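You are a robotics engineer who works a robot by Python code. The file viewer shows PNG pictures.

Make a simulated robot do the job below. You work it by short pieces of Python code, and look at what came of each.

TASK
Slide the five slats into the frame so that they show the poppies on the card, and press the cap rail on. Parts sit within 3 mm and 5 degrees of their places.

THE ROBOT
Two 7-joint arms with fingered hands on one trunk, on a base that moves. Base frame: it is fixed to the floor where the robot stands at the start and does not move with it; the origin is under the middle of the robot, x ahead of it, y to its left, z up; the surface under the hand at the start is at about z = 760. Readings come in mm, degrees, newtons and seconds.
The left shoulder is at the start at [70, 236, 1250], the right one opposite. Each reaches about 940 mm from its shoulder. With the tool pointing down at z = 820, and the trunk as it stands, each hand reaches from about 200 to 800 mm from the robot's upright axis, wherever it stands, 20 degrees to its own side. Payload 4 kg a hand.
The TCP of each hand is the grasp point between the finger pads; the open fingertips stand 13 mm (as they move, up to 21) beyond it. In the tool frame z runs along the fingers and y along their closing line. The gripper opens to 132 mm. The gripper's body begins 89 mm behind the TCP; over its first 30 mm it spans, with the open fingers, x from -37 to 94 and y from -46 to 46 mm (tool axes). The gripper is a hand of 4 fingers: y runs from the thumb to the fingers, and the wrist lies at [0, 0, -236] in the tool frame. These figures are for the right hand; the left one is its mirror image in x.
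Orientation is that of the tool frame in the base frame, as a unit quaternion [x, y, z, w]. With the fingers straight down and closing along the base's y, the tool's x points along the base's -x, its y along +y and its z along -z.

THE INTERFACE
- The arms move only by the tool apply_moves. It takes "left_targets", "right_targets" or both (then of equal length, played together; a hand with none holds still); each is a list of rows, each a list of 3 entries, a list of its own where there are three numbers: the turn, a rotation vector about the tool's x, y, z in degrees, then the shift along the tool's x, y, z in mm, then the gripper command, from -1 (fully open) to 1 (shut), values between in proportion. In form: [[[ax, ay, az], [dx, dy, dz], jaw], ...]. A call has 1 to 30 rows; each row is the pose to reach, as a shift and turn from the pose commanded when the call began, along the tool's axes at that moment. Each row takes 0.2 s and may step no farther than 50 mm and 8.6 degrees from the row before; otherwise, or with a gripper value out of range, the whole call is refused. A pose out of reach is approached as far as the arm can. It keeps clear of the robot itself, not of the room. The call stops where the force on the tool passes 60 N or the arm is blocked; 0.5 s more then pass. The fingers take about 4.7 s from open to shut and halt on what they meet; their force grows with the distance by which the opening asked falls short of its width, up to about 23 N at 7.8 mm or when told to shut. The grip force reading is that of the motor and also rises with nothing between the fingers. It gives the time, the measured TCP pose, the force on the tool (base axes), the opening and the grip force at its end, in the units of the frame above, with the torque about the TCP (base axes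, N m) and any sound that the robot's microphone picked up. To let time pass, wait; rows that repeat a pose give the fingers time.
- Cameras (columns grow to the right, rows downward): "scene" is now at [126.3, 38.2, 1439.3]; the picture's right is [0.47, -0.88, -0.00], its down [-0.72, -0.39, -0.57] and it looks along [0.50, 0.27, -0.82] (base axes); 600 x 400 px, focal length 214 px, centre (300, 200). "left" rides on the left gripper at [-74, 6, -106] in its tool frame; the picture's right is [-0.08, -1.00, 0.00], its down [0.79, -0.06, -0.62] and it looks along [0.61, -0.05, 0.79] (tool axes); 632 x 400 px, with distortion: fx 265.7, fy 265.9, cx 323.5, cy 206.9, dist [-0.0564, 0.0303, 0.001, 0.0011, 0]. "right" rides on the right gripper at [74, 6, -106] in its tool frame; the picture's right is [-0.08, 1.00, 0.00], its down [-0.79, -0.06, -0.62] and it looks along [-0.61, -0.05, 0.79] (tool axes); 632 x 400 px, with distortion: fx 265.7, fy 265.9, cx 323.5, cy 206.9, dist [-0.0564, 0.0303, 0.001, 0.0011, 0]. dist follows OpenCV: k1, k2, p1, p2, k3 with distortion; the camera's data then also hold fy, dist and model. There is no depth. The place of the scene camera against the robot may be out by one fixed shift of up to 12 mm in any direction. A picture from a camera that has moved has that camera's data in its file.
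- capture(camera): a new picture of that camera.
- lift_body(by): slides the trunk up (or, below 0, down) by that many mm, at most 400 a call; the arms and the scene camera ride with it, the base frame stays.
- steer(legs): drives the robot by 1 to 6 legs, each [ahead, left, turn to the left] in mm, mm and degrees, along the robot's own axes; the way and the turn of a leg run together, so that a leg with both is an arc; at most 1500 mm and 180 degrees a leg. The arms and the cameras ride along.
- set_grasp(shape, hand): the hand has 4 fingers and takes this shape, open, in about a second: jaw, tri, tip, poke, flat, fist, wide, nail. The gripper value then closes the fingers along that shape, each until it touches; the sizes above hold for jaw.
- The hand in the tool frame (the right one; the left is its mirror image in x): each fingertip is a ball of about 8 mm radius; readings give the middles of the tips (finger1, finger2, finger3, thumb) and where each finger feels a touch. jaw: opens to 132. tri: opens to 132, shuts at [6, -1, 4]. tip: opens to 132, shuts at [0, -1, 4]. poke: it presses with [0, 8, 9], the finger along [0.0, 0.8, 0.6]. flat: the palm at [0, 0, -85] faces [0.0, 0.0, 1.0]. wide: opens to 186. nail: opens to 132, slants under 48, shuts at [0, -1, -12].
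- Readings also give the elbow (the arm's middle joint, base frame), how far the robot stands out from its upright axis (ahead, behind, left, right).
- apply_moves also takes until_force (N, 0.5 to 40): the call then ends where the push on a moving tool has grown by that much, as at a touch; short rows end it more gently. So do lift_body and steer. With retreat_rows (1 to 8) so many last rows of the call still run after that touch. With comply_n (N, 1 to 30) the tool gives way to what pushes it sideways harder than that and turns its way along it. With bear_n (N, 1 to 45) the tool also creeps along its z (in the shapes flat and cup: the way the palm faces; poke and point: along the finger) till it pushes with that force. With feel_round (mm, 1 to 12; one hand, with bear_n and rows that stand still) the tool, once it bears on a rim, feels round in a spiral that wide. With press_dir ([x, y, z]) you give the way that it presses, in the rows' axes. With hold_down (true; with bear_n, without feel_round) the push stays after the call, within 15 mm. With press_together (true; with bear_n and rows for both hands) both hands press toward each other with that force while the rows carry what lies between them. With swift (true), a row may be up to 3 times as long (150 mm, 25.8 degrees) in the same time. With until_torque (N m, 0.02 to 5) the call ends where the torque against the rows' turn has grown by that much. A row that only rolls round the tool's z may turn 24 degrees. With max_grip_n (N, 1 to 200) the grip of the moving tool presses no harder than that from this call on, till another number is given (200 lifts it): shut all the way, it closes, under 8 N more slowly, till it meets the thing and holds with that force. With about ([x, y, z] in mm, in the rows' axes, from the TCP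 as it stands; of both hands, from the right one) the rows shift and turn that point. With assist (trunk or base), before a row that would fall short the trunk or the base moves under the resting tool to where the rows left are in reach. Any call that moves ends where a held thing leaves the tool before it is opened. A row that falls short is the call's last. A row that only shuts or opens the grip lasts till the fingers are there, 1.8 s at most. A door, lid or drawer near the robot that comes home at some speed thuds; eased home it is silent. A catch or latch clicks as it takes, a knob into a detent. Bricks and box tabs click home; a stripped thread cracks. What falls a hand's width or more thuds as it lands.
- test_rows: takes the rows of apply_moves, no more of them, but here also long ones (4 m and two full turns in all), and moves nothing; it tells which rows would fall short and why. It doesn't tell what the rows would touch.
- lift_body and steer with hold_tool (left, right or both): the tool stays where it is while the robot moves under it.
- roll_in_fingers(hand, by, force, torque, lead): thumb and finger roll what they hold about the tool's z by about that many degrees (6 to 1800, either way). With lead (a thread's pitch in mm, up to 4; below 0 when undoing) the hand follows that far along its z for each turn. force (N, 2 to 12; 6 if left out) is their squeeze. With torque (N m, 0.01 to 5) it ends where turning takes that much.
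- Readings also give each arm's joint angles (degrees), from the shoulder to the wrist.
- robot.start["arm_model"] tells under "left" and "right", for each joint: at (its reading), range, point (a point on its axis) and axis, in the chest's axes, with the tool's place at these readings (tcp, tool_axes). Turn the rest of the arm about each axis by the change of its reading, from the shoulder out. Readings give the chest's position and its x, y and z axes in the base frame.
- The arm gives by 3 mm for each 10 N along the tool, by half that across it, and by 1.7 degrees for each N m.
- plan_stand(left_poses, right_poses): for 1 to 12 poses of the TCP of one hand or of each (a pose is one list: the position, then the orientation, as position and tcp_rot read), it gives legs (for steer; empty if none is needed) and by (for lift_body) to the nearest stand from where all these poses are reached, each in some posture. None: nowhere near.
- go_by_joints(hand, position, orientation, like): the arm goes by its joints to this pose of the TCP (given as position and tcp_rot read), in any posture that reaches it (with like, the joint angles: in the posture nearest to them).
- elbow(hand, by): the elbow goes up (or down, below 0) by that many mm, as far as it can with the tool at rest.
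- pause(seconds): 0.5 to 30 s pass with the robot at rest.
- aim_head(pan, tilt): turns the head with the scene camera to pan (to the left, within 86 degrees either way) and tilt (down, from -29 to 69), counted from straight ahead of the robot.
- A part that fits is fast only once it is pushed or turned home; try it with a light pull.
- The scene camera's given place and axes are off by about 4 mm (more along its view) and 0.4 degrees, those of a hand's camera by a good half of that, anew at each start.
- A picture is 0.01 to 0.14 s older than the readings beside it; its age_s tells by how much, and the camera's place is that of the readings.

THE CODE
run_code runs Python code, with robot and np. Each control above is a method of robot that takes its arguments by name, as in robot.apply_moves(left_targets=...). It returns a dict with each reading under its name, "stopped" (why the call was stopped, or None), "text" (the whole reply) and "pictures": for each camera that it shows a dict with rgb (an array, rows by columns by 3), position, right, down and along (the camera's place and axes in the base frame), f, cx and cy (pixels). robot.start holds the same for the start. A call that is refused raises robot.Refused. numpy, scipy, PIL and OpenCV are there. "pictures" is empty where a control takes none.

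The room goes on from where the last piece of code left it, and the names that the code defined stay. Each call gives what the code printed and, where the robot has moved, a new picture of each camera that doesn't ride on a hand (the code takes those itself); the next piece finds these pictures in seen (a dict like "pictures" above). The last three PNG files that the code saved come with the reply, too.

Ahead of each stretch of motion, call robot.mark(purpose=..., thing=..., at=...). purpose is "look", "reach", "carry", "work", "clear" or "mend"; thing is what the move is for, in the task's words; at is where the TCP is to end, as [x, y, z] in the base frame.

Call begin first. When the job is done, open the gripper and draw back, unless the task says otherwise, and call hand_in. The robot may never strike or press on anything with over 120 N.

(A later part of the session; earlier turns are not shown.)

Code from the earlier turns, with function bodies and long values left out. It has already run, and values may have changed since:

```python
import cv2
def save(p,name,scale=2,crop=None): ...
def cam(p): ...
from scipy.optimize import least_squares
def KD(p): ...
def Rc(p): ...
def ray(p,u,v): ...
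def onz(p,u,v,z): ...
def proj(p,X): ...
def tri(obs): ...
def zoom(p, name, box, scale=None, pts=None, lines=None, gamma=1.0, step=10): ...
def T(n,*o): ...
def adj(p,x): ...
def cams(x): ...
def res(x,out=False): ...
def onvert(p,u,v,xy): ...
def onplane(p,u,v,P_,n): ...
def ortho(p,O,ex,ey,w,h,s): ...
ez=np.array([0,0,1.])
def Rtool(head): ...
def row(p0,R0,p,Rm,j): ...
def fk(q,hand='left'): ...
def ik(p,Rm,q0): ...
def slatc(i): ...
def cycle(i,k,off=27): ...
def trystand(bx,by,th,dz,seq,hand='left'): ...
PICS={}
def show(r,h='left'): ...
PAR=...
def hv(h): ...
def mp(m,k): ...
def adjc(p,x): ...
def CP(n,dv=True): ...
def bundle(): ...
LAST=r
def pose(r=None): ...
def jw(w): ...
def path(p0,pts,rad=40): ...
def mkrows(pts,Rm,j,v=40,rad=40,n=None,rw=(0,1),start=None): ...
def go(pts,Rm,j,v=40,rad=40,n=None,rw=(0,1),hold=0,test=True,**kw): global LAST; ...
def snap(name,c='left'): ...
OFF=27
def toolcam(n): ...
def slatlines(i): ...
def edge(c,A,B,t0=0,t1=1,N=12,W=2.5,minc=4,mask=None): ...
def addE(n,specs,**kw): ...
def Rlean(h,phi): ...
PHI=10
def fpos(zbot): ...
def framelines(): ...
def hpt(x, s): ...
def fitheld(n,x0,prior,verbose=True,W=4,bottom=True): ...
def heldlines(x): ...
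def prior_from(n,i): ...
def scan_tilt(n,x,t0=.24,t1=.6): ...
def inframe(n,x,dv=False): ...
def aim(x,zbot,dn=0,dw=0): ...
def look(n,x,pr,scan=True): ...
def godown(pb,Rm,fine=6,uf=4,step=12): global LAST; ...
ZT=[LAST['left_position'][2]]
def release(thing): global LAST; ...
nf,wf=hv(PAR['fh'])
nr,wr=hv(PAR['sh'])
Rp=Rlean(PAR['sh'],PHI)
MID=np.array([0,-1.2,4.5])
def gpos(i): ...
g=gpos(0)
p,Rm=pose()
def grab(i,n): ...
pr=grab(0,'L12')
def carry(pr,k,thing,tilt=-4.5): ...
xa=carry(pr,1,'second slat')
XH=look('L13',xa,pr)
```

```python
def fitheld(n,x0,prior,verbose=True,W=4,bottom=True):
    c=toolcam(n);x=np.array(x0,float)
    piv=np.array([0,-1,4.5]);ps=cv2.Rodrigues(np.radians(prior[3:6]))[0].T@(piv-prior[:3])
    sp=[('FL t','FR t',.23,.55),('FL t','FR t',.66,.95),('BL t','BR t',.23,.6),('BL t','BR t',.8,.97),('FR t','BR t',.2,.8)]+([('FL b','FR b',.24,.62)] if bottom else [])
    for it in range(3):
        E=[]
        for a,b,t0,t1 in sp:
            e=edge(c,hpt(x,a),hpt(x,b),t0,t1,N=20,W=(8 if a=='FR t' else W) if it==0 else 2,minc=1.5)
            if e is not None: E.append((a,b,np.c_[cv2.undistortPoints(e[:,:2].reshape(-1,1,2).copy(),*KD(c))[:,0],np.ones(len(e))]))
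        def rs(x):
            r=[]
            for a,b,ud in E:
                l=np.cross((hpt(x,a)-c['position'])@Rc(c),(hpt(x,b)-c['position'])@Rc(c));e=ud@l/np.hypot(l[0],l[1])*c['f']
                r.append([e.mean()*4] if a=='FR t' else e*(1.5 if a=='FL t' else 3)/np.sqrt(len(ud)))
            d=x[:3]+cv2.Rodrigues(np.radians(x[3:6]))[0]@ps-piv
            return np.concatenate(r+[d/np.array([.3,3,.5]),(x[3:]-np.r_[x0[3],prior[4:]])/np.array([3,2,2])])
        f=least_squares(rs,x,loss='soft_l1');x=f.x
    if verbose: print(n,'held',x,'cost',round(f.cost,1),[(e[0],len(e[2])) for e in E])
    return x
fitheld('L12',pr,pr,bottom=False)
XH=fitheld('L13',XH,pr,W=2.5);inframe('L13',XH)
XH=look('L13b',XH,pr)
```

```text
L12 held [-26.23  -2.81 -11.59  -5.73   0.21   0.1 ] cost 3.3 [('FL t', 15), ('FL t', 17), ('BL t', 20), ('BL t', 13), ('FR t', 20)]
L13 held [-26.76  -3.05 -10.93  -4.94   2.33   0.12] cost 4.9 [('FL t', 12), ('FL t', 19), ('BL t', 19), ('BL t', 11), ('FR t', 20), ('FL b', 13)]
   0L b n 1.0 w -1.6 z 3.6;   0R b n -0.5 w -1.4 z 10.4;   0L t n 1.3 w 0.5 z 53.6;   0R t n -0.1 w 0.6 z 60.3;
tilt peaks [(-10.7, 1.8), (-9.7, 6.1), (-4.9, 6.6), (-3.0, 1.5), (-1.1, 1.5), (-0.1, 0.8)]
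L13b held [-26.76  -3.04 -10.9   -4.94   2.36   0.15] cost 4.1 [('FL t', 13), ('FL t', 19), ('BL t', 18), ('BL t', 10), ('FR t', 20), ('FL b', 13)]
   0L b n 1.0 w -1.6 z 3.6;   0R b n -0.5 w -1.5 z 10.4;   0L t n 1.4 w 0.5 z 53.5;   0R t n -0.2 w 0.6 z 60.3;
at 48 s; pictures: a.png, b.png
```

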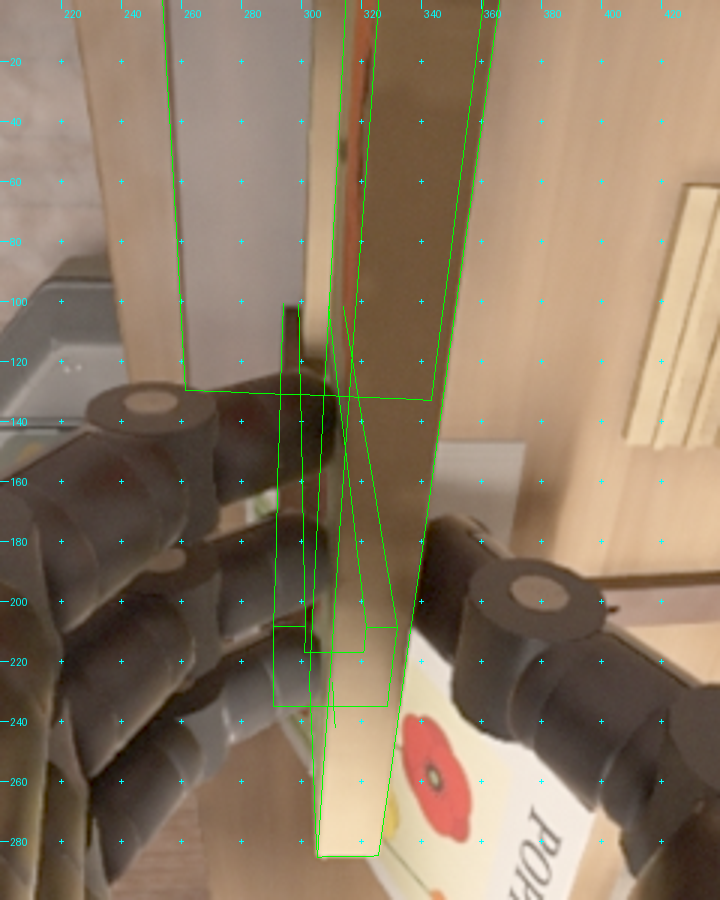

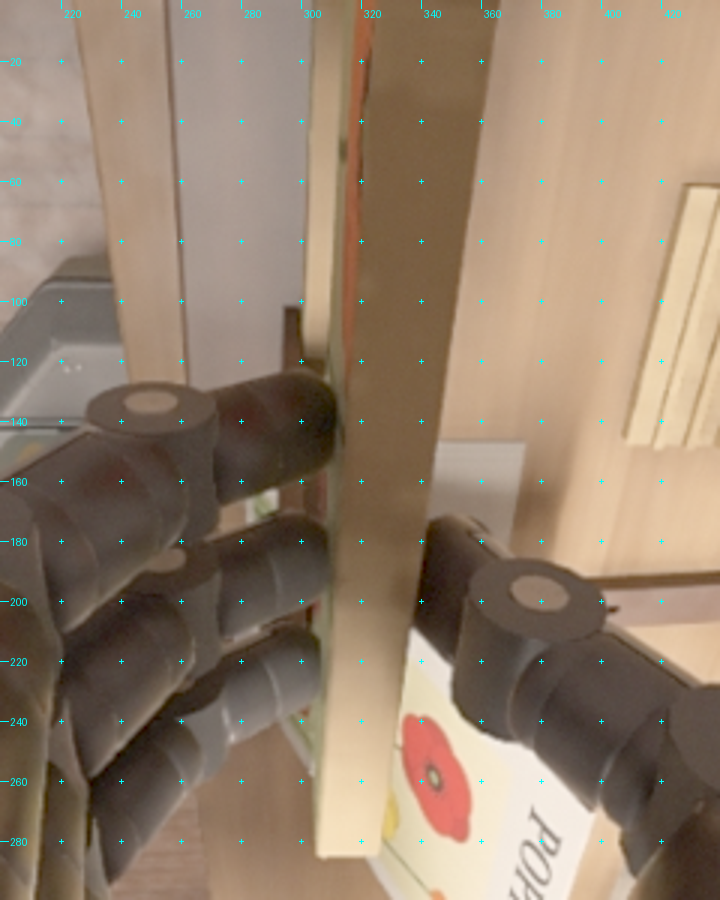

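```python
def enter(x):
    pa,Ra_=aim(x,PAR['zt']+3,dn=.3)
    return go([pa,pa-17*ez],Ra_,1,v=3.2,rad=1.5,rw=(0,.17),until_force=3)
xa=XH.copy();xa[4]=2.1;xa[5]=0.05
enter(xa)
XH=look('L14',XH,pr)
```

```text
10 rows; aim [ 395.14  227.89 1071.77]
t 50.3 stop None pos [395.9, 227.2, 1072.5] q [-0.592, 0.805, -0.024, 0.039] F [-0.6, 0.2, 0.3] M [-0.02, 0.02, -0.03] w 10.0 gf 12.2
  joints [67.7, 120.5, -93.3, 141.4, -62.5, -13.6, -73.9] elbow [155.1, 373.3, 1502.8] chest [74.6, -173.2, 1444.8]
  > left_touch: [[-23.2, 6.5, 6.4], [0.8, 6.3, 5.3], [23.4, 6.3, 5.2], [-0.4, -5.5, 1.9]]
  > left joints allow a turn about the tool's z of: [90.0, -240.0]
tilt peaks [(-11.6, 1.7), (-10.6, 4.6), (-5.2, 5.9), (-2.9, 1.8), (-0.4, 1.7), (0.6, 1.2)]
L14 held [-26.86  -3.17 -11.32  -5.43   2.75   0.5 ] cost 5.1 [('FL t', 10), ('FL t', 17), ('BL t', 19), ('BL t', 11), ('FR t', 20), ('FL b', 16)]
   0L b n 1.1 w -1.0 z -14.0;   0R b n 0.4 w -1.0 z -11.8;   0L t n 1.6 w -0.3 z 36.0;   0R t n 0.9 w -0.3 z 38.2;
at 50 s; pictures: scene, a.png, b.png
```

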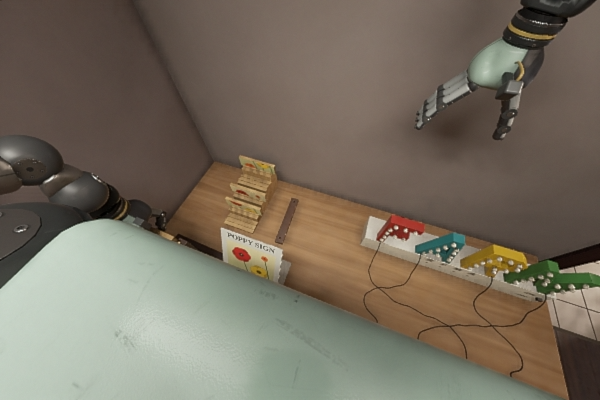

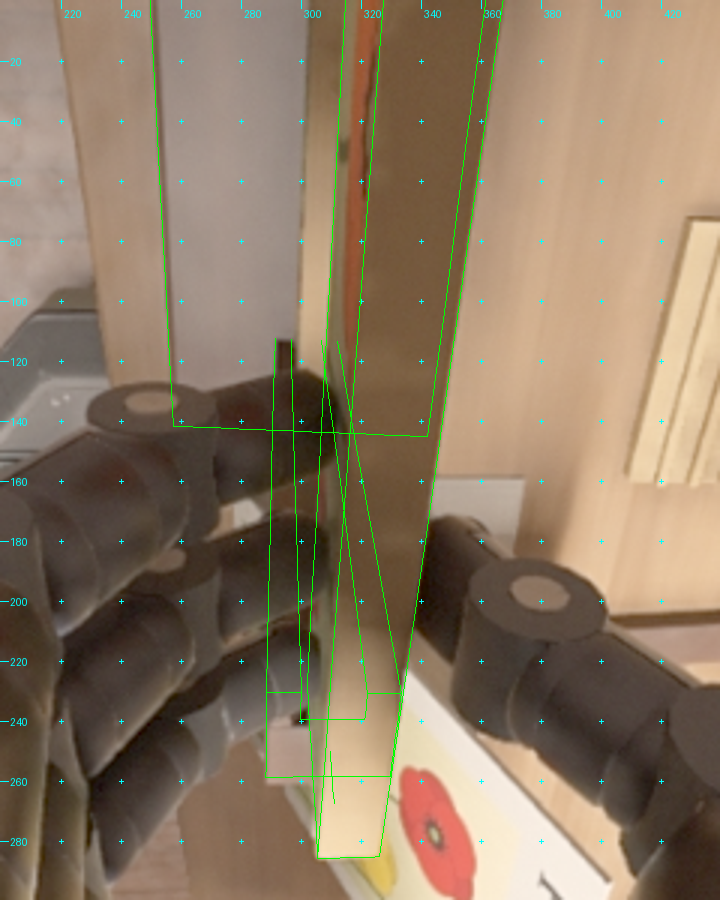

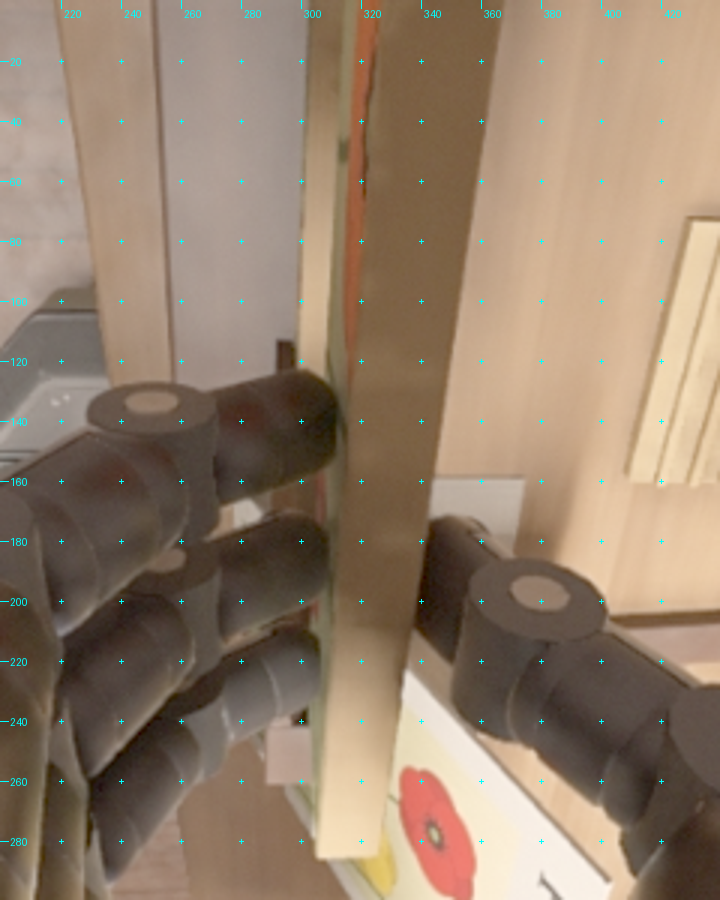

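```python
xa=XH.copy();xa[4]=1.9;xa[5]=.2;xa[3]=-5.1
pb,Rb_=aim(xa,PAR['zb']+50-2.5,dn=.4,dw=.3)
godown(pb,Rb_)
def frontlines(n):
    c=CP(n);return [(a,b) for a,b in framelines() if min((a-c['position'])@c['along'],(b-c['position'])@c['along'])>40]
snap('L15');zoom(CP('L15'),'a.png',(170,0,470,400),scale=2,lines=frontlines('L15'),gamma=.5,step=20);inframe('L15',xa)
```

```text
aim [395.29 228.02 882.11]
t 59.2 stop stopped in row 20 (left hand): the force on the tool changed by as much as was asked; the commanded pose now lies on the row's line, as far along as the tool got pos [394.8, 228.7, 882.5] q [-0.592, 0.805, -0.024, 0.039] F [-0.2, -0.4, 1.1] M [-0.04, 0.04, -0.05] w 9.8 gf 11.9
  joints [59.0, 95.6, -122.9, 119.0, -23.3, -25.6, -85.1] elbow [282.4, 373.2, 1433.0] chest [75.0, -172.8, 1441.7]
  > left_touch: [[-23.3, 6.3, 5.9], [0.5, 5.3, 5.3], [22.7, 5.8, 5.1], [-0.3, -5.1, 3.1]]
  > left joints allow a turn about the tool's z of: [80.0, -260.0]
  > stopped in row 20 (left hand): the force on the tool changed by as much as was asked; the commanded pose now lies on the row's line, as far along as the tool got
   0L b n -0.6 w 0.9 z -202.8;   0R b n -0.4 w 0.9 z -203.0;   0L t n -0.4 w 0.8 z -152.8;   0R t n -0.1 w 0.8 z -153.0;
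at 59 s; pictures: scene, a.png
```

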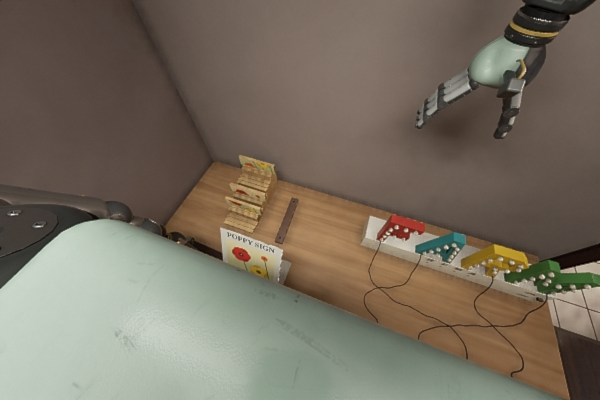

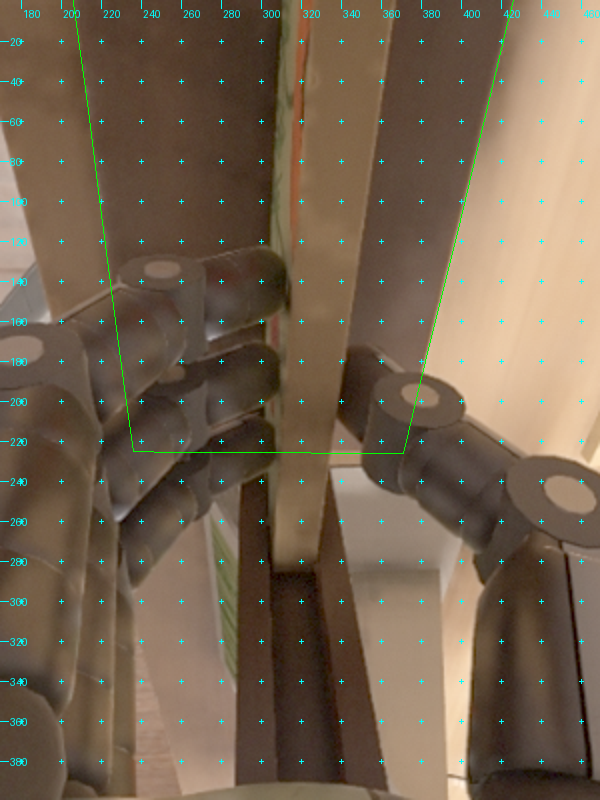

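```python
ZT.append(LAST['left_position'][2])
release('second slat')
def torack(i,thing,n):
    g=gpos(i);p,Rm=pose()
    robot.mark(purpose='reach',thing=thing,at=g.tolist())
    go([p+55*ez,p+60*ez+130*nf,g+80*ez-12*nr,g+28*ez-3*nr],Rp,jw(22),v=34,rad=[30,50,40],rw=(.35,.8))
    snap(n);zoom(CP(n),'a.png',(90,0,600,400),scale=2,lines=slatlines(i),gamma=.7,step=20)
torack(4,'middle slat','L16')
```

```text
t 60.4 stop None pos [395.1, 228.4, 882.4] q [-0.593, 0.804, -0.024, 0.039] F [-0.5, 0.0, -0.9] M [0.02, -0.02, -0.01] w 21.7 gf 0.1
  joints [59.0, 95.6, -123.0, 119.0, -23.2, -25.6, -85.0] elbow [282.4, 373.2, 1433.0] chest [75.1, -172.7, 1441.7]
  > left_mean force: [0.1, 0.36, 0.4]
  > left joints allow a turn about the tool's z of: [80.0, -260.0]
18 rows; aim [783.81  25.21 959.36]
t 64.5 stop None pos [782.8, 24.7, 963.4] q [-0.6, 0.795, -0.072, 0.053] F [0.5, 0.6, 0.5] M [0.02, 0.04, 0.03] w 22.2 gf 0.1
  joints [76.4, 46.9, -98.9, 69.3, -59.5, -6.1, -67.9] elbow [509.4, 189.1, 1378.2] chest [76.1, -174.6, 1442.7]
  > left joints allow a turn about the tool's z of: [120.0, -260.0]
at 64 s; pictures: scene, a.png
```

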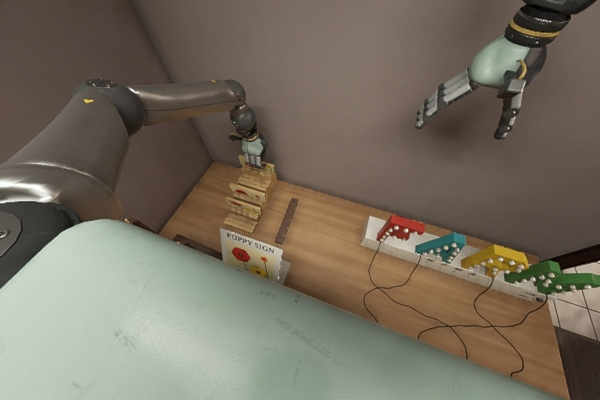

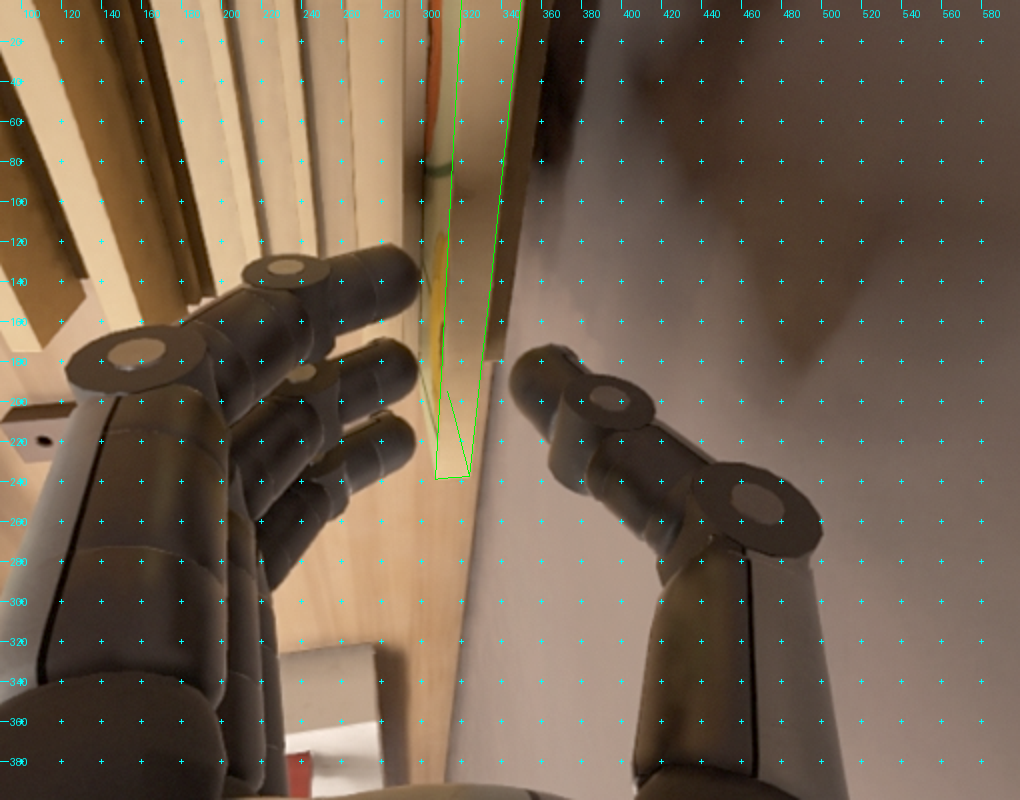

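```python
def grab(i,n,f=16):
    g=gpos(i)
    r=go([g],Rp,jw(22),v=8,until_force=4)
    if r is None or r['stopped']: return
    p,Rm=pose();e=(g-p)@nr
    go([p+(e*nr if abs(e)>1 else 1e-6*nr)],None,1,n=1,hold=3,max_grip_n=f)
    snap(n);zoom(CP(n),'c.png',(200,0,520,330),scale=3,lines=slatlines(i),gamma=.7,step=20)
    pr=prior_from(n,i);print('prior',pr);fitheld(n,pr,pr,bottom=False);return pr
pr=grab(4,'L17')
if pr is not None and 5<LAST['left_gripper_width']<14:
    xa=carry(pr,2,'middle slat',tilt=-4)
    XH=look('L18',xa,pr)
```

```text
7 rows; aim [786.71  24.41 931.36]
t 66.5 stop None pos [787.7, 22.3, 930.1] q [-0.604, 0.792, -0.071, 0.052] F [-0.6, -0.1, 0.1] M [-0.02, 0.04, -0.02] w 22.2 gf 0.1
  joints [73.3, 44.0, -99.5, 63.9, -56.1, -5.2, -69.6] elbow [511.2, 172.3, 1358.3] chest [76.4, -174.7, 1442.7]
  > left joints allow a turn about the tool's z of: [120.0, -360.0]
4 rows; aim [786.24  22.7  930.1 ]
t 67.7 stop None pos [786.8, 23.9, 931.8] q [-0.604, 0.792, -0.071, 0.052] F [-1.7, -0.6, -0.2] M [0.03, 0.02, 0.05] w 8.0 gf 16.2
  joints [73.3, 44.3, -99.5, 64.5, -56.1, -5.4, -69.4] elbow [507.9, 175.5, 1359.4] chest [76.2, -174.7, 1442.7]
  > left_mean force: [-0.09, -0.21, 0.53]
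  > left_touch: [[-23.4, 6.6, 6.5], [0.1, 6.5, 6.0], [22.5, 6.8, 6.2], [-0.1, -7.1, 2.9]]
  > left joints allow a turn about the tool's z of: [120.0, -360.0]
prior [-27.43  -3.66 -10.45 -10.1   -0.19   0.11]
L17 held [-27.2   -1.85 -11.04  -7.86  -1.03   0.14] cost 1.2 [('FL t', 14), ('FL t', 15), ('BL t', 20), ('BL t', 20), ('FR t', 20)]
18 rows; aim [ 395.29  226.68 1094.36]
t 71.8 stop None pos [393.5, 224.4, 1093.4] q [-0.59, 0.807, -0.029, 0.017] F [-0.6, -0.6, -0.3] M [0.0, 0.01, 0.0] w 7.8 gf 15.5
  joints [67.7, 122.5, -87.0, 142.4, -66.9, -6.3, -72.9] elbow [143.1, 371.5, 1505.9] chest [75.1, -173.1, 1442.5]
  > left_touch: [[-22.6, 6.2, 6.2], [0.5, 5.9, 4.8], [23.0, 6.5, 5.3], [0.1, -6.4, 3.2]]
  > left joints allow a turn about the tool's z of: [100.0, -240.0]
tilt peaks [(-12.6, 2.1), (-8.4, 2.7), (-7.3, 5.8), (-1.7, 6.1)]
L18 held [-27.69  -1.64 -10.64  -1.25   1.12   0.81] cost 3.1 [('FL t', 4), ('FL t', 5), ('BL t', 19), ('BL t', 7), ('FR t', 20), ('FL b', 20)]
   0L b n 2.3 w -3.7 z 4.1;   0R b n -0.4 w -3.7 z 8.2;   0L t n 0.1 w -2.4 z 54.0;   0R t n -2.6 w -2.4 z 58.2;
at 72 s; pictures: scene, c.png, a.png, b.png
```

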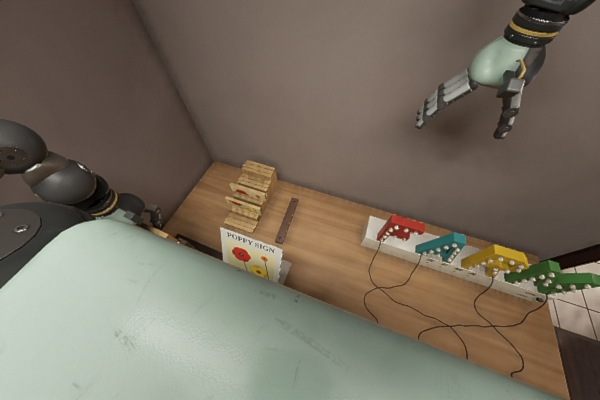

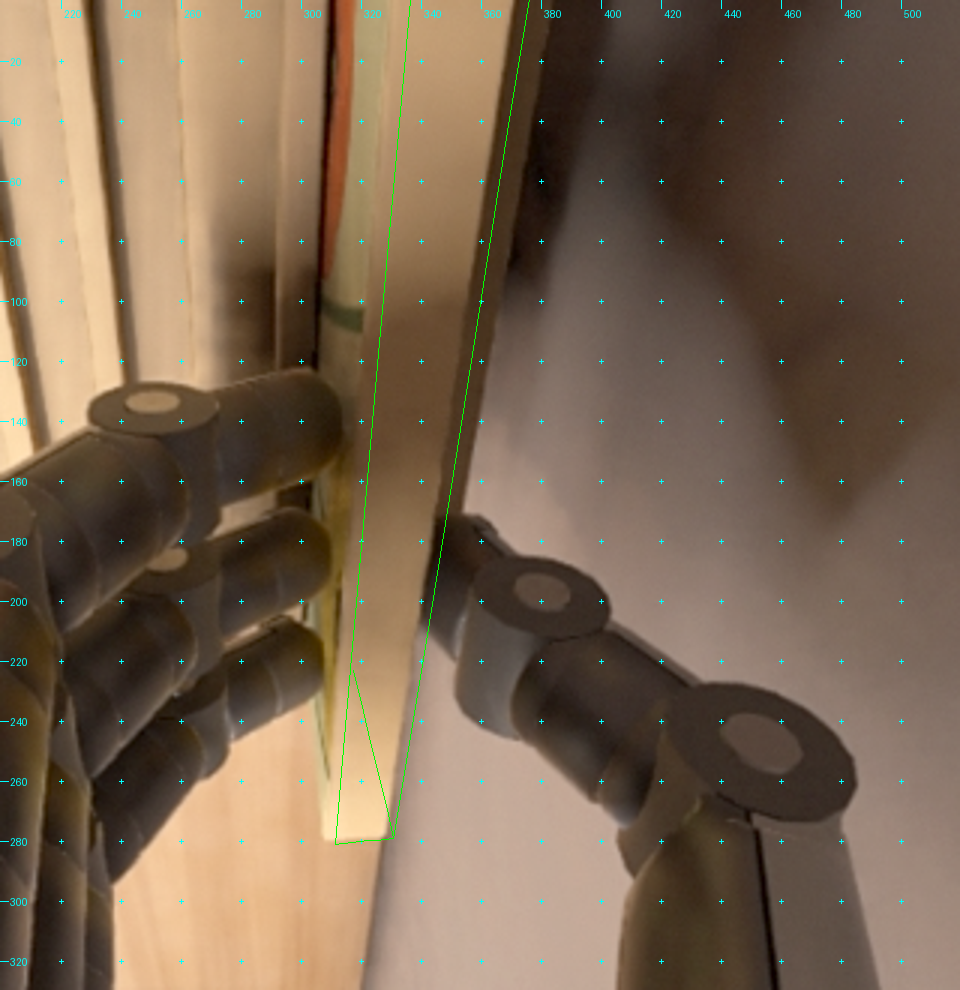

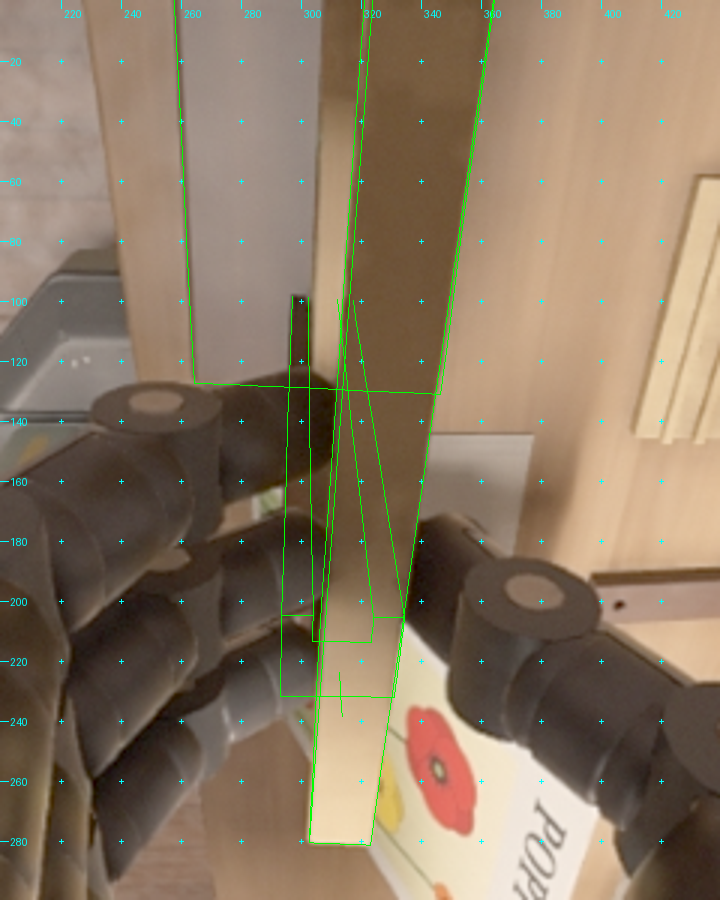

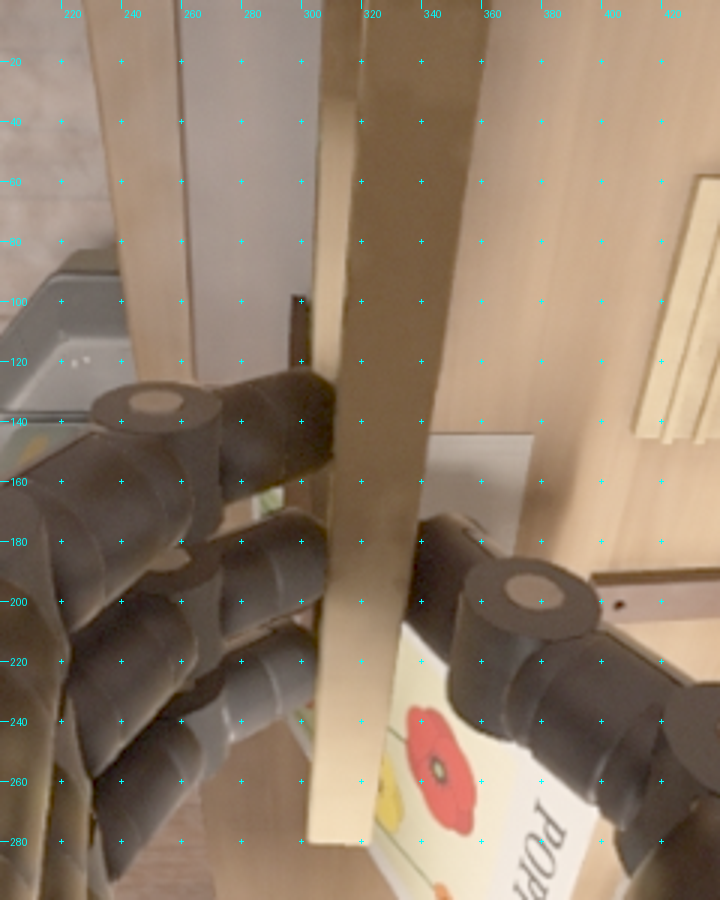

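```python
x=XH.copy();x[1]=-1.0;x[3]=0;x[5]=0.3
x=fitheld('L18',x,pr,W=3,bottom=False);inframe('L18',x)
def endslope(n,x):
    c=toolcam(n);e=edge(c,hpt(x,'FR t'),hpt(x,'BR t'),.15,.85,N=30,W=2.5)
    Q=np.array([onplane(c,u,v,hpt(x,'0R t'),np.array([1.,0,0])) for u,v in e[:,:2]])
    return np.degrees(np.arctan(np.polyfit(Q[:,1],Q[:,2],1)[0]))
def shift(n1,n2,box):
    f=lambda n:cv2.GaussianBlur(np.log(PICS[n]['rgb'].astype(np.float32).mean(2)+10),(0,0),.8)
    x0,y0,x1,y1=box;a=cv2.resize(f(n1)[y0:y1,x0:x1],None,fx=8,fy=8,interpolation=cv2.INTER_CUBIC);b=cv2.resize(f(n2)[y0-8:y1+8,x0-8:x1+8],None,fx=8,fy=8,interpolation=cv2.INTER_CUBIC)
    m=cv2.matchTemplate(b,a,cv2.TM_CCOEFF_NORMED);return np.array(cv2.minMaxLoc(m)[3])/8-8
for k in range(3): snap('L18_%d'%k);print(endslope('L18_%d'%k,x))
x8=np.array([-27.16,-2.63,-11.78,-4.17,.18,-.25]);x13=np.array([-26.76,-3.05,-10.93,-4.94,2.33,.12])
print('slopes',endslope('L18',x),endslope('L8',x8),endslope('L7',x8),endslope('L13',x13),endslope('L13b',x13))
for n in('L8','L13'): print(n,shift(n,'L18',(238,125,268,143)),shift(n,'L18',(366,186,394,208)))
zoom(toolcam('L18'),'a.png',(280,200,350,295),scale=10,gamma=.8);zoom(toolcam('L18'),'b.png',(280,0,380,110),scale=8,gamma=.6)
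```

```text
L18 held [-27.3   -1.27 -12.55   0.61  -0.43   0.74] cost 5.4 [('FL t', 17), ('FL t', 19), ('BL t', 19), ('BL t', 18), ('FR t', 20)]
   0L b n 3.2 w -2.8 z 8.2;   0R b n 1.0 w -2.7 z 8.0;   0L t n -0.7 w -2.8 z 58.1;   0R t n -2.9 w -2.8 z 57.8;
0.6454146763164696
0.6548199297575817
0.6863939143562273
slopes 0.60134845317612 -4.525944369597885 -5.918419602055232 -3.429161398890083 -3.4352839258977754
L8 [-1.88  0.  ] [-3.    0.12]
L13 [ 1.62 -0.12] [-1.62 -0.38]
at 72 s; pictures: a.png, b.png
```

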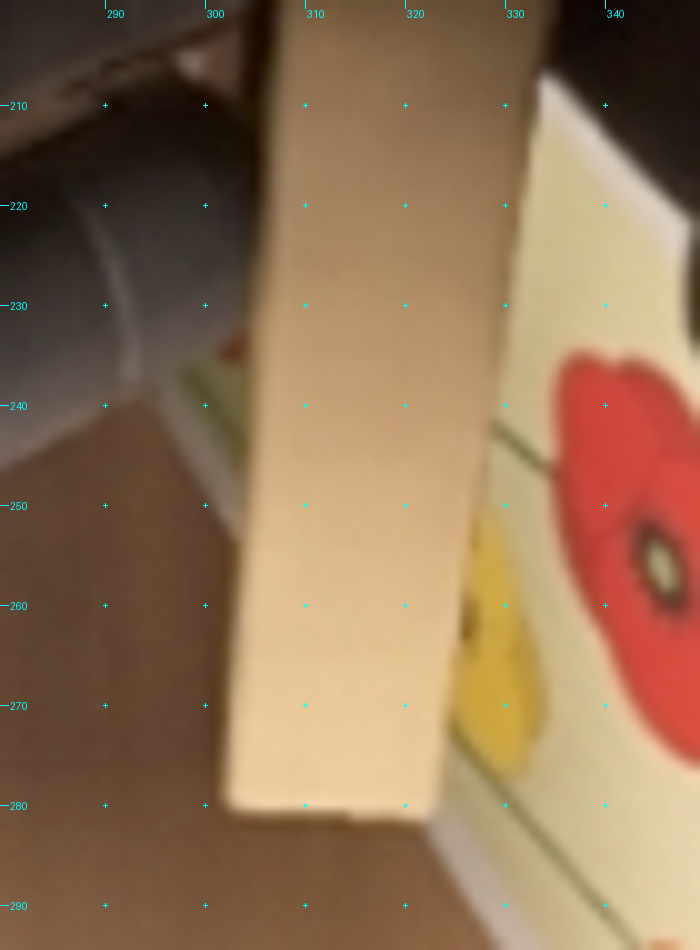

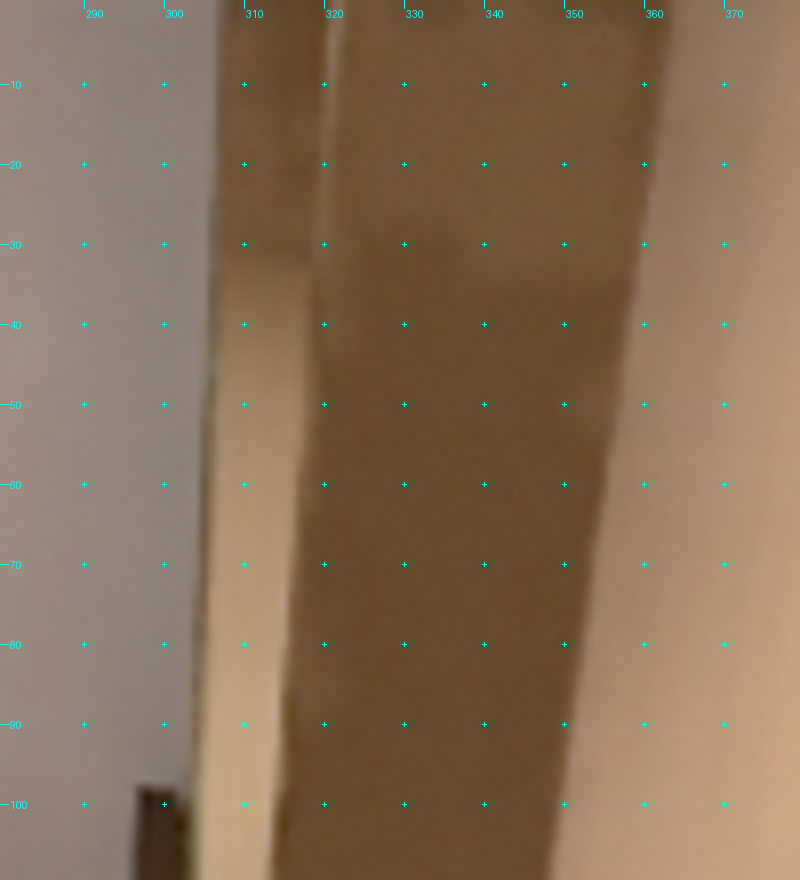

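```python
XH=np.array([-27.7,-1.5,-11,-1.0,.5,.7])
enter(XH)
XH2=look('L19',XH,pr,scan=False);inframe('L19',XH)
```

```text
10 rows; aim [ 395.76  226.36 1072.59]
t 74.0 stop None pos [395.4, 225.5, 1074.5] q [-0.596, 0.803, -0.002, 0.012] F [-0.6, -0.2, 0.2] M [0.0, 0.03, -0.02] w 7.7 gf 15.7
  joints [65.2, 117.1, -88.3, 140.1, -67.4, -9.6, -69.6] elbow [177.6, 377.2, 1499.0] chest [73.6, -173.2, 1441.3]
  > left_touch: [[-23.4, 5.8, 6.0], [0.0, 6.0, 5.2], [22.1, 6.9, 5.2], [-0.4, -5.7, 3.4]]
  > left joints allow a turn about the tool's z of: [100.0, -240.0]
L19 held [-27.14  -2.03 -13.02  -0.17  -1.01   0.68] cost 6.3 [('FL t', 11), ('FL t', 15), ('BL t', 18), ('BL t', 18), ('FR t', 20)]
   0L b n 1.2 w 0.1 z -6.9;   0R b n 1.6 w 0.2 z -12.7;   0L t n 0.5 w -1.7 z 43.0;   0R t n 0.8 w -1.6 z 37.3;
   0L b n 0.1 w -0.6 z -11.2;   0R b n 0.3 w -0.6 z -12.5;   0L t n 0.1 w -1.0 z 38.8;   0R t n 0.3 w -1.0 z 37.5;
at 74 s; pictures: scene, a.png, b.png
```

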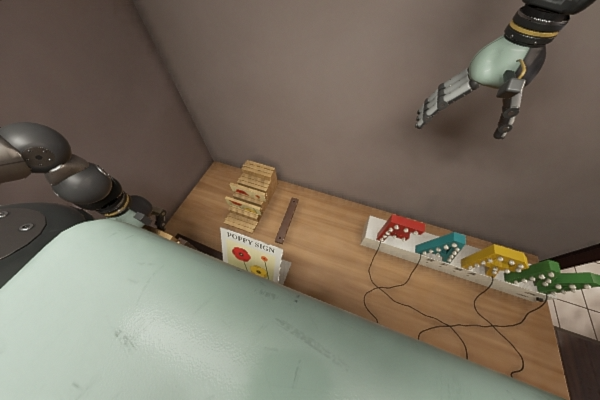

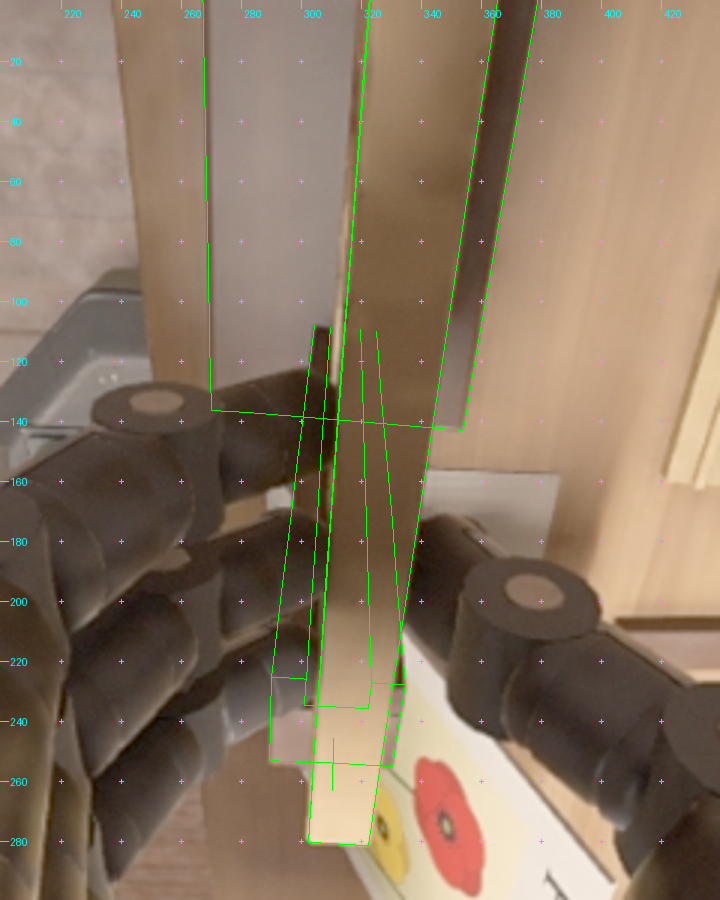

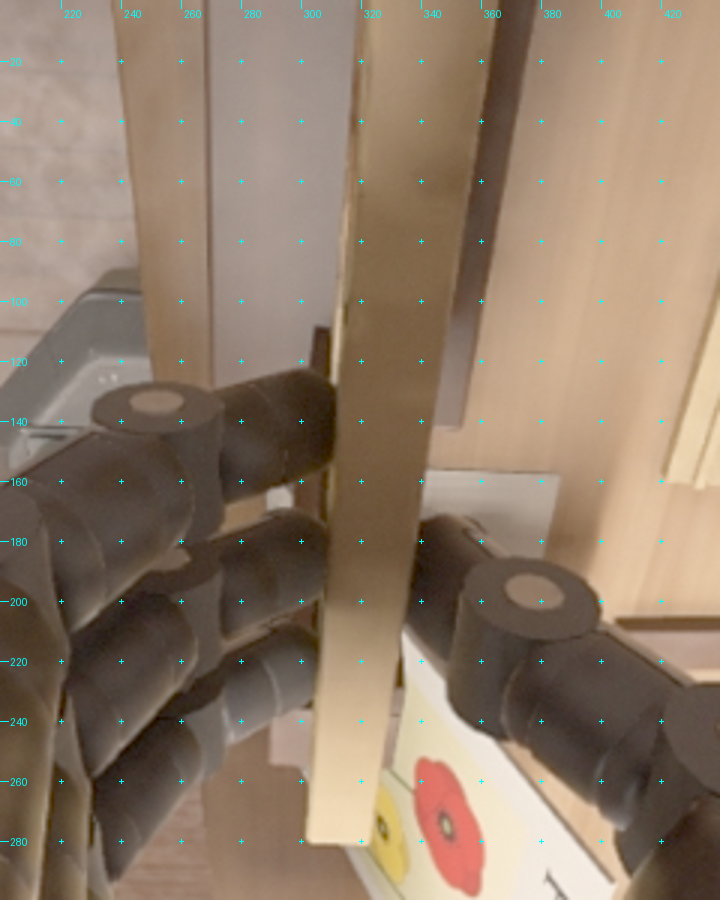

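```python
pb,Rb_=aim(XH,PAR['zb']+100-5,dn=.4,dw=0)
godown(pb,Rb_,fine=8)
snap('L20');zoom(CP('L20'),'a.png',(170,0,470,400),scale=2,lines=frontlines('L20'),gamma=.5,step=20);inframe('L20',XH)
```

```text
aim [395.86 226.33 930.78]
t 80.7 stop stopped in row 16 (left hand): the force on the tool changed by as much as was asked; the commanded pose now lies on the row's line, as far along as the tool got pos [395.8, 226.9, 934.7] q [-0.596, 0.803, -0.005, 0.009] F [-1.2, -0.9, 0.9] M [0.08, 0.01, 0.02] w 8.7 gf 16.1
  joints [57.7, 101.5, -110.0, 124.4, -39.9, -21.5, -79.3] elbow [259.7, 376.8, 1454.2] chest [73.7, -173.3, 1441.2]
  > left_touch: [[-23.3, 6.4, 4.8], [0.4, 5.7, 5.2], [23.2, 6.4, 4.8], [-0.3, -6.5, 2.5]]
  > left joints allow a turn about the tool's z of: [90.0, -250.0]
  > stopped in row 16 (left hand): the force on the tool changed by as much as was asked; the commanded pose now lies on the row's line, as far along as the tool got
   0L b n 0.1 w 0.5 z -151.9;   0R b n 0.3 w 0.5 z -151.9;   0L t n 0.0 w 0.5 z -101.9;   0R t n 0.2 w 0.5 z -101.9;
at 81 s; pictures: scene, a.png
```

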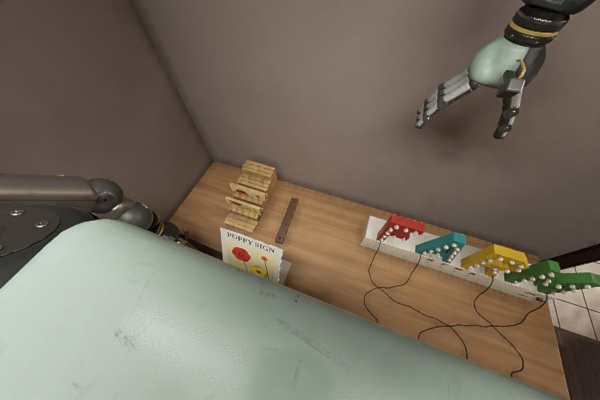

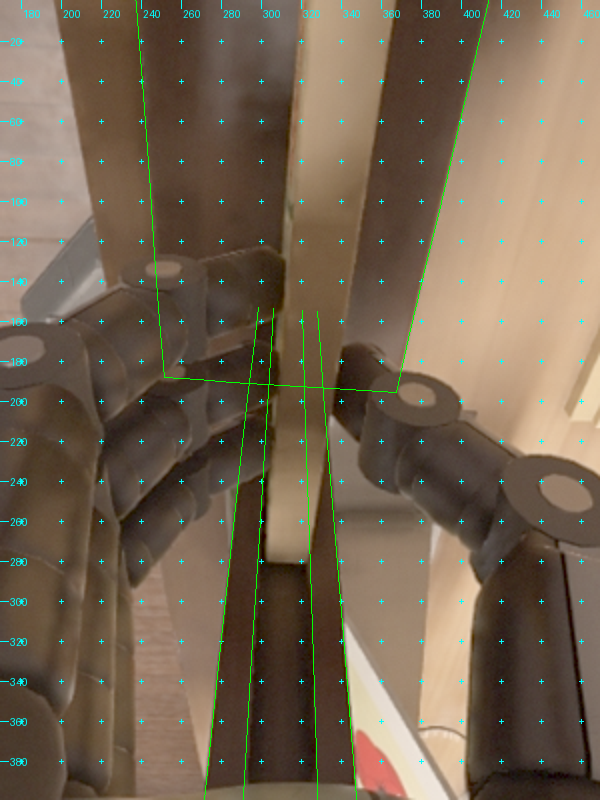

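```python
ZT.append(LAST['left_position'][2])
release('middle slat')
torack(1,'fourth slat','L21')
```

```text
t 82.1 stop None pos [396.2, 226.4, 934.7] q [-0.596, 0.803, -0.005, 0.008] F [-0.6, 0.7, 0.5] M [0.0, 0.04, 0.0] w 22.2 gf 0.0
  joints [57.7, 101.5, -110.0, 124.4, -39.9, -21.4, -79.3] elbow [259.0, 376.9, 1454.1] chest [74.0, -173.2, 1441.3]
  > left_mean force: [-0.79, 0.22, 0.1]
  > left joints allow a turn about the tool's z of: [90.0, -250.0]
14 rows; aim [625.07  68.95 868.9 ]
t 85.4 stop None pos [625.7, 68.2, 868.5] q [-0.604, 0.792, -0.071, 0.052] F [-0.6, -0.1, -0.6] M [0.03, 0.0, 0.01] w 22.4 gf 0.0
  joints [58.6, 63.1, -97.7, 95.3, -45.1, -21.3, -64.9] elbow [433.6, 273.0, 1342.0] chest [75.5, -173.4, 1441.3]
  > left joints allow a turn about the tool's z of: [120.0, -250.0]
at 85 s; pictures: scene, a.png
```

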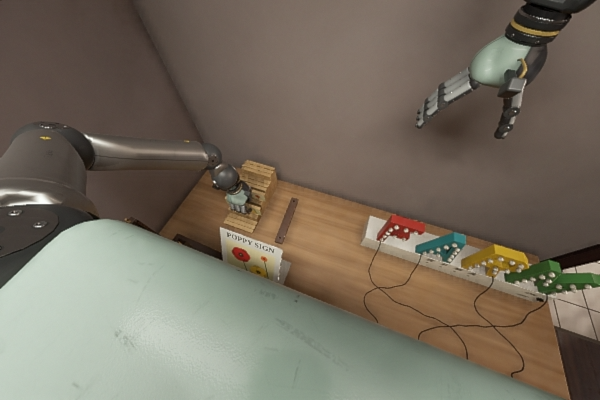

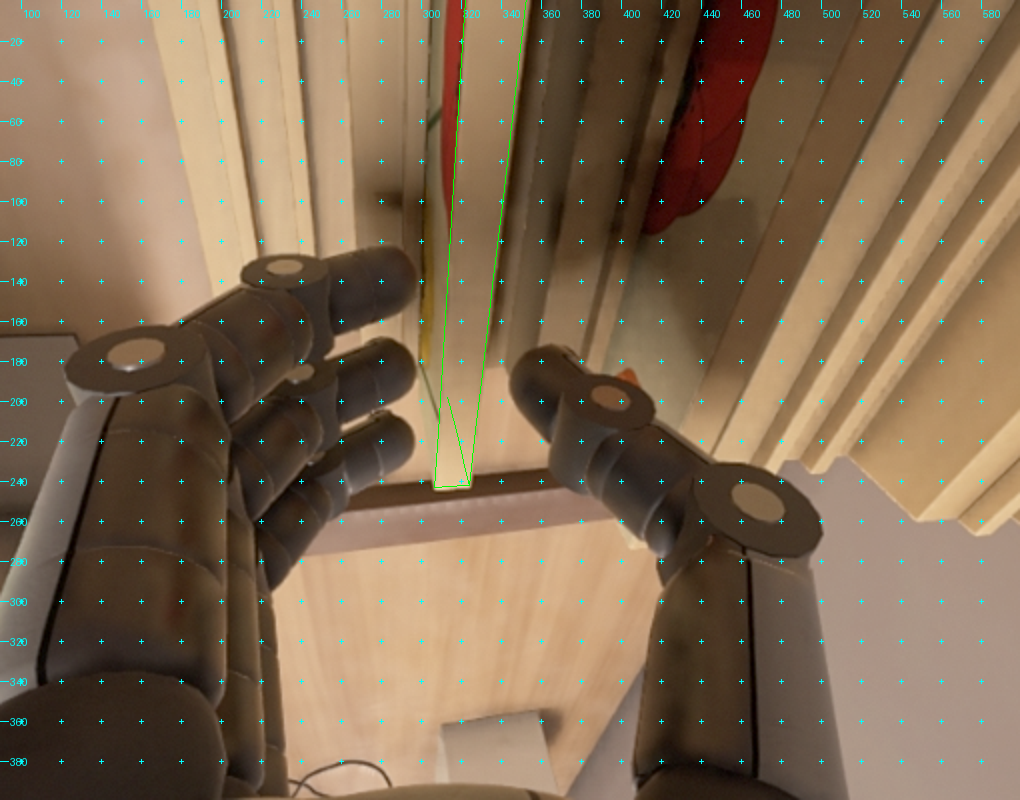

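```python
pr=grab(1,'L22',f=14)
if pr is not None and 5<LAST['left_gripper_width']<14:
    xa=carry(pr,3,'fourth slat',tilt=-3)
    XH=look('L23',xa,pr)
```

```text
6 rows; aim [627.96  68.15 840.9 ]
t 87.1 stop None pos [627.2, 69.1, 840.3] q [-0.604, 0.793, -0.067, 0.053] F [0.6, -0.9, -0.1] M [0.02, -0.04, -0.01] w 22.4 gf 0.1
  joints [56.2, 60.1, -98.4, 90.3, -42.1, -20.9, -66.8] elbow [439.8, 262.6, 1328.2] chest [75.7, -173.5, 1441.3]
  > left joints allow a turn about the tool's z of: [120.0, -360.0]
4 rows; aim [627.2  69.1 840.3]
t 89.1 stop None pos [627.7, 68.2, 840.7] q [-0.603, 0.793, -0.066, 0.053] F [-0.7, 0.7, 0.5] M [0.0, 0.06, 0.01] w 7.5 gf 13.8
  joints [56.2, 60.1, -98.4, 90.3, -42.2, -20.8, -66.7] elbow [439.8, 262.6, 1328.2] chest [75.5, -173.4, 1441.3]
  > left_mean force: [-0.12, 0.34, 0.31]
  > left_touch: [[-23.1, 6.0, 5.9], [-0.5, 6.2, 6.0], [22.5, 5.5, 6.4], [0.0, -5.9, 3.0]]
  > left joints allow a turn about the tool's z of: [120.0, -360.0]
prior [-27.07  -4.09 -10.82  -9.71   0.24  -0.16]
L22 held [-27.1   -2.72 -11.5   -5.52   0.56   0.02] cost 2.7 [('FL t', 17), ('FL t', 11), ('BL t', 18), ('BL t', 16), ('FR t', 20)]
16 rows; aim [ 395.27  227.14 1093.82]
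t 92.9 stop None pos [393.0, 229.6, 1094.1] q [-0.588, 0.808, -0.021, 0.02] F [0.2, 0.6, 0.3] M [-0.03, 0.0, 0.01] w 6.7 gf 13.9
  joints [61.7, 122.5, -84.0, 141.9, -63.7, -6.3, -73.1] elbow [152.8, 368.3, 1520.2] chest [74.4, -173.9, 1441.7]
  > left_touch: [[-23.0, 5.4, 6.1], [-0.1, 6.1, 4.6], [22.8, 6.0, 5.6], [-0.3, -5.9, 3.2]]
  > left joints allow a turn about the tool's z of: [100.0, -240.0]
tilt peaks [(-10.4, 1.6), (-6.7, 2.8), (-5.6, 2.1), (-4.6, 2.7), (-3.3, 2.5), (-2.3, 3.7), (-0.8, 1.2), (0.1, 1.6)]
L23 held [-26.7   -2.38 -12.33  -2.55  -0.91   0.04] cost 3.7 [('FL t', 15), ('FL t', 14), ('BL t', 15), ('BL t', 16), ('FR t', 20), ('FL b', 11)]
   0L b n -1.4 w 2.4 z 10.8;   0R b n -2.3 w 2.4 z 7.0;   0L t n -2.1 w 1.2 z 60.8;   0R t n -2.9 w 1.3 z 57.0;
at 93 s; pictures: scene, c.png, a.png, b.png
```

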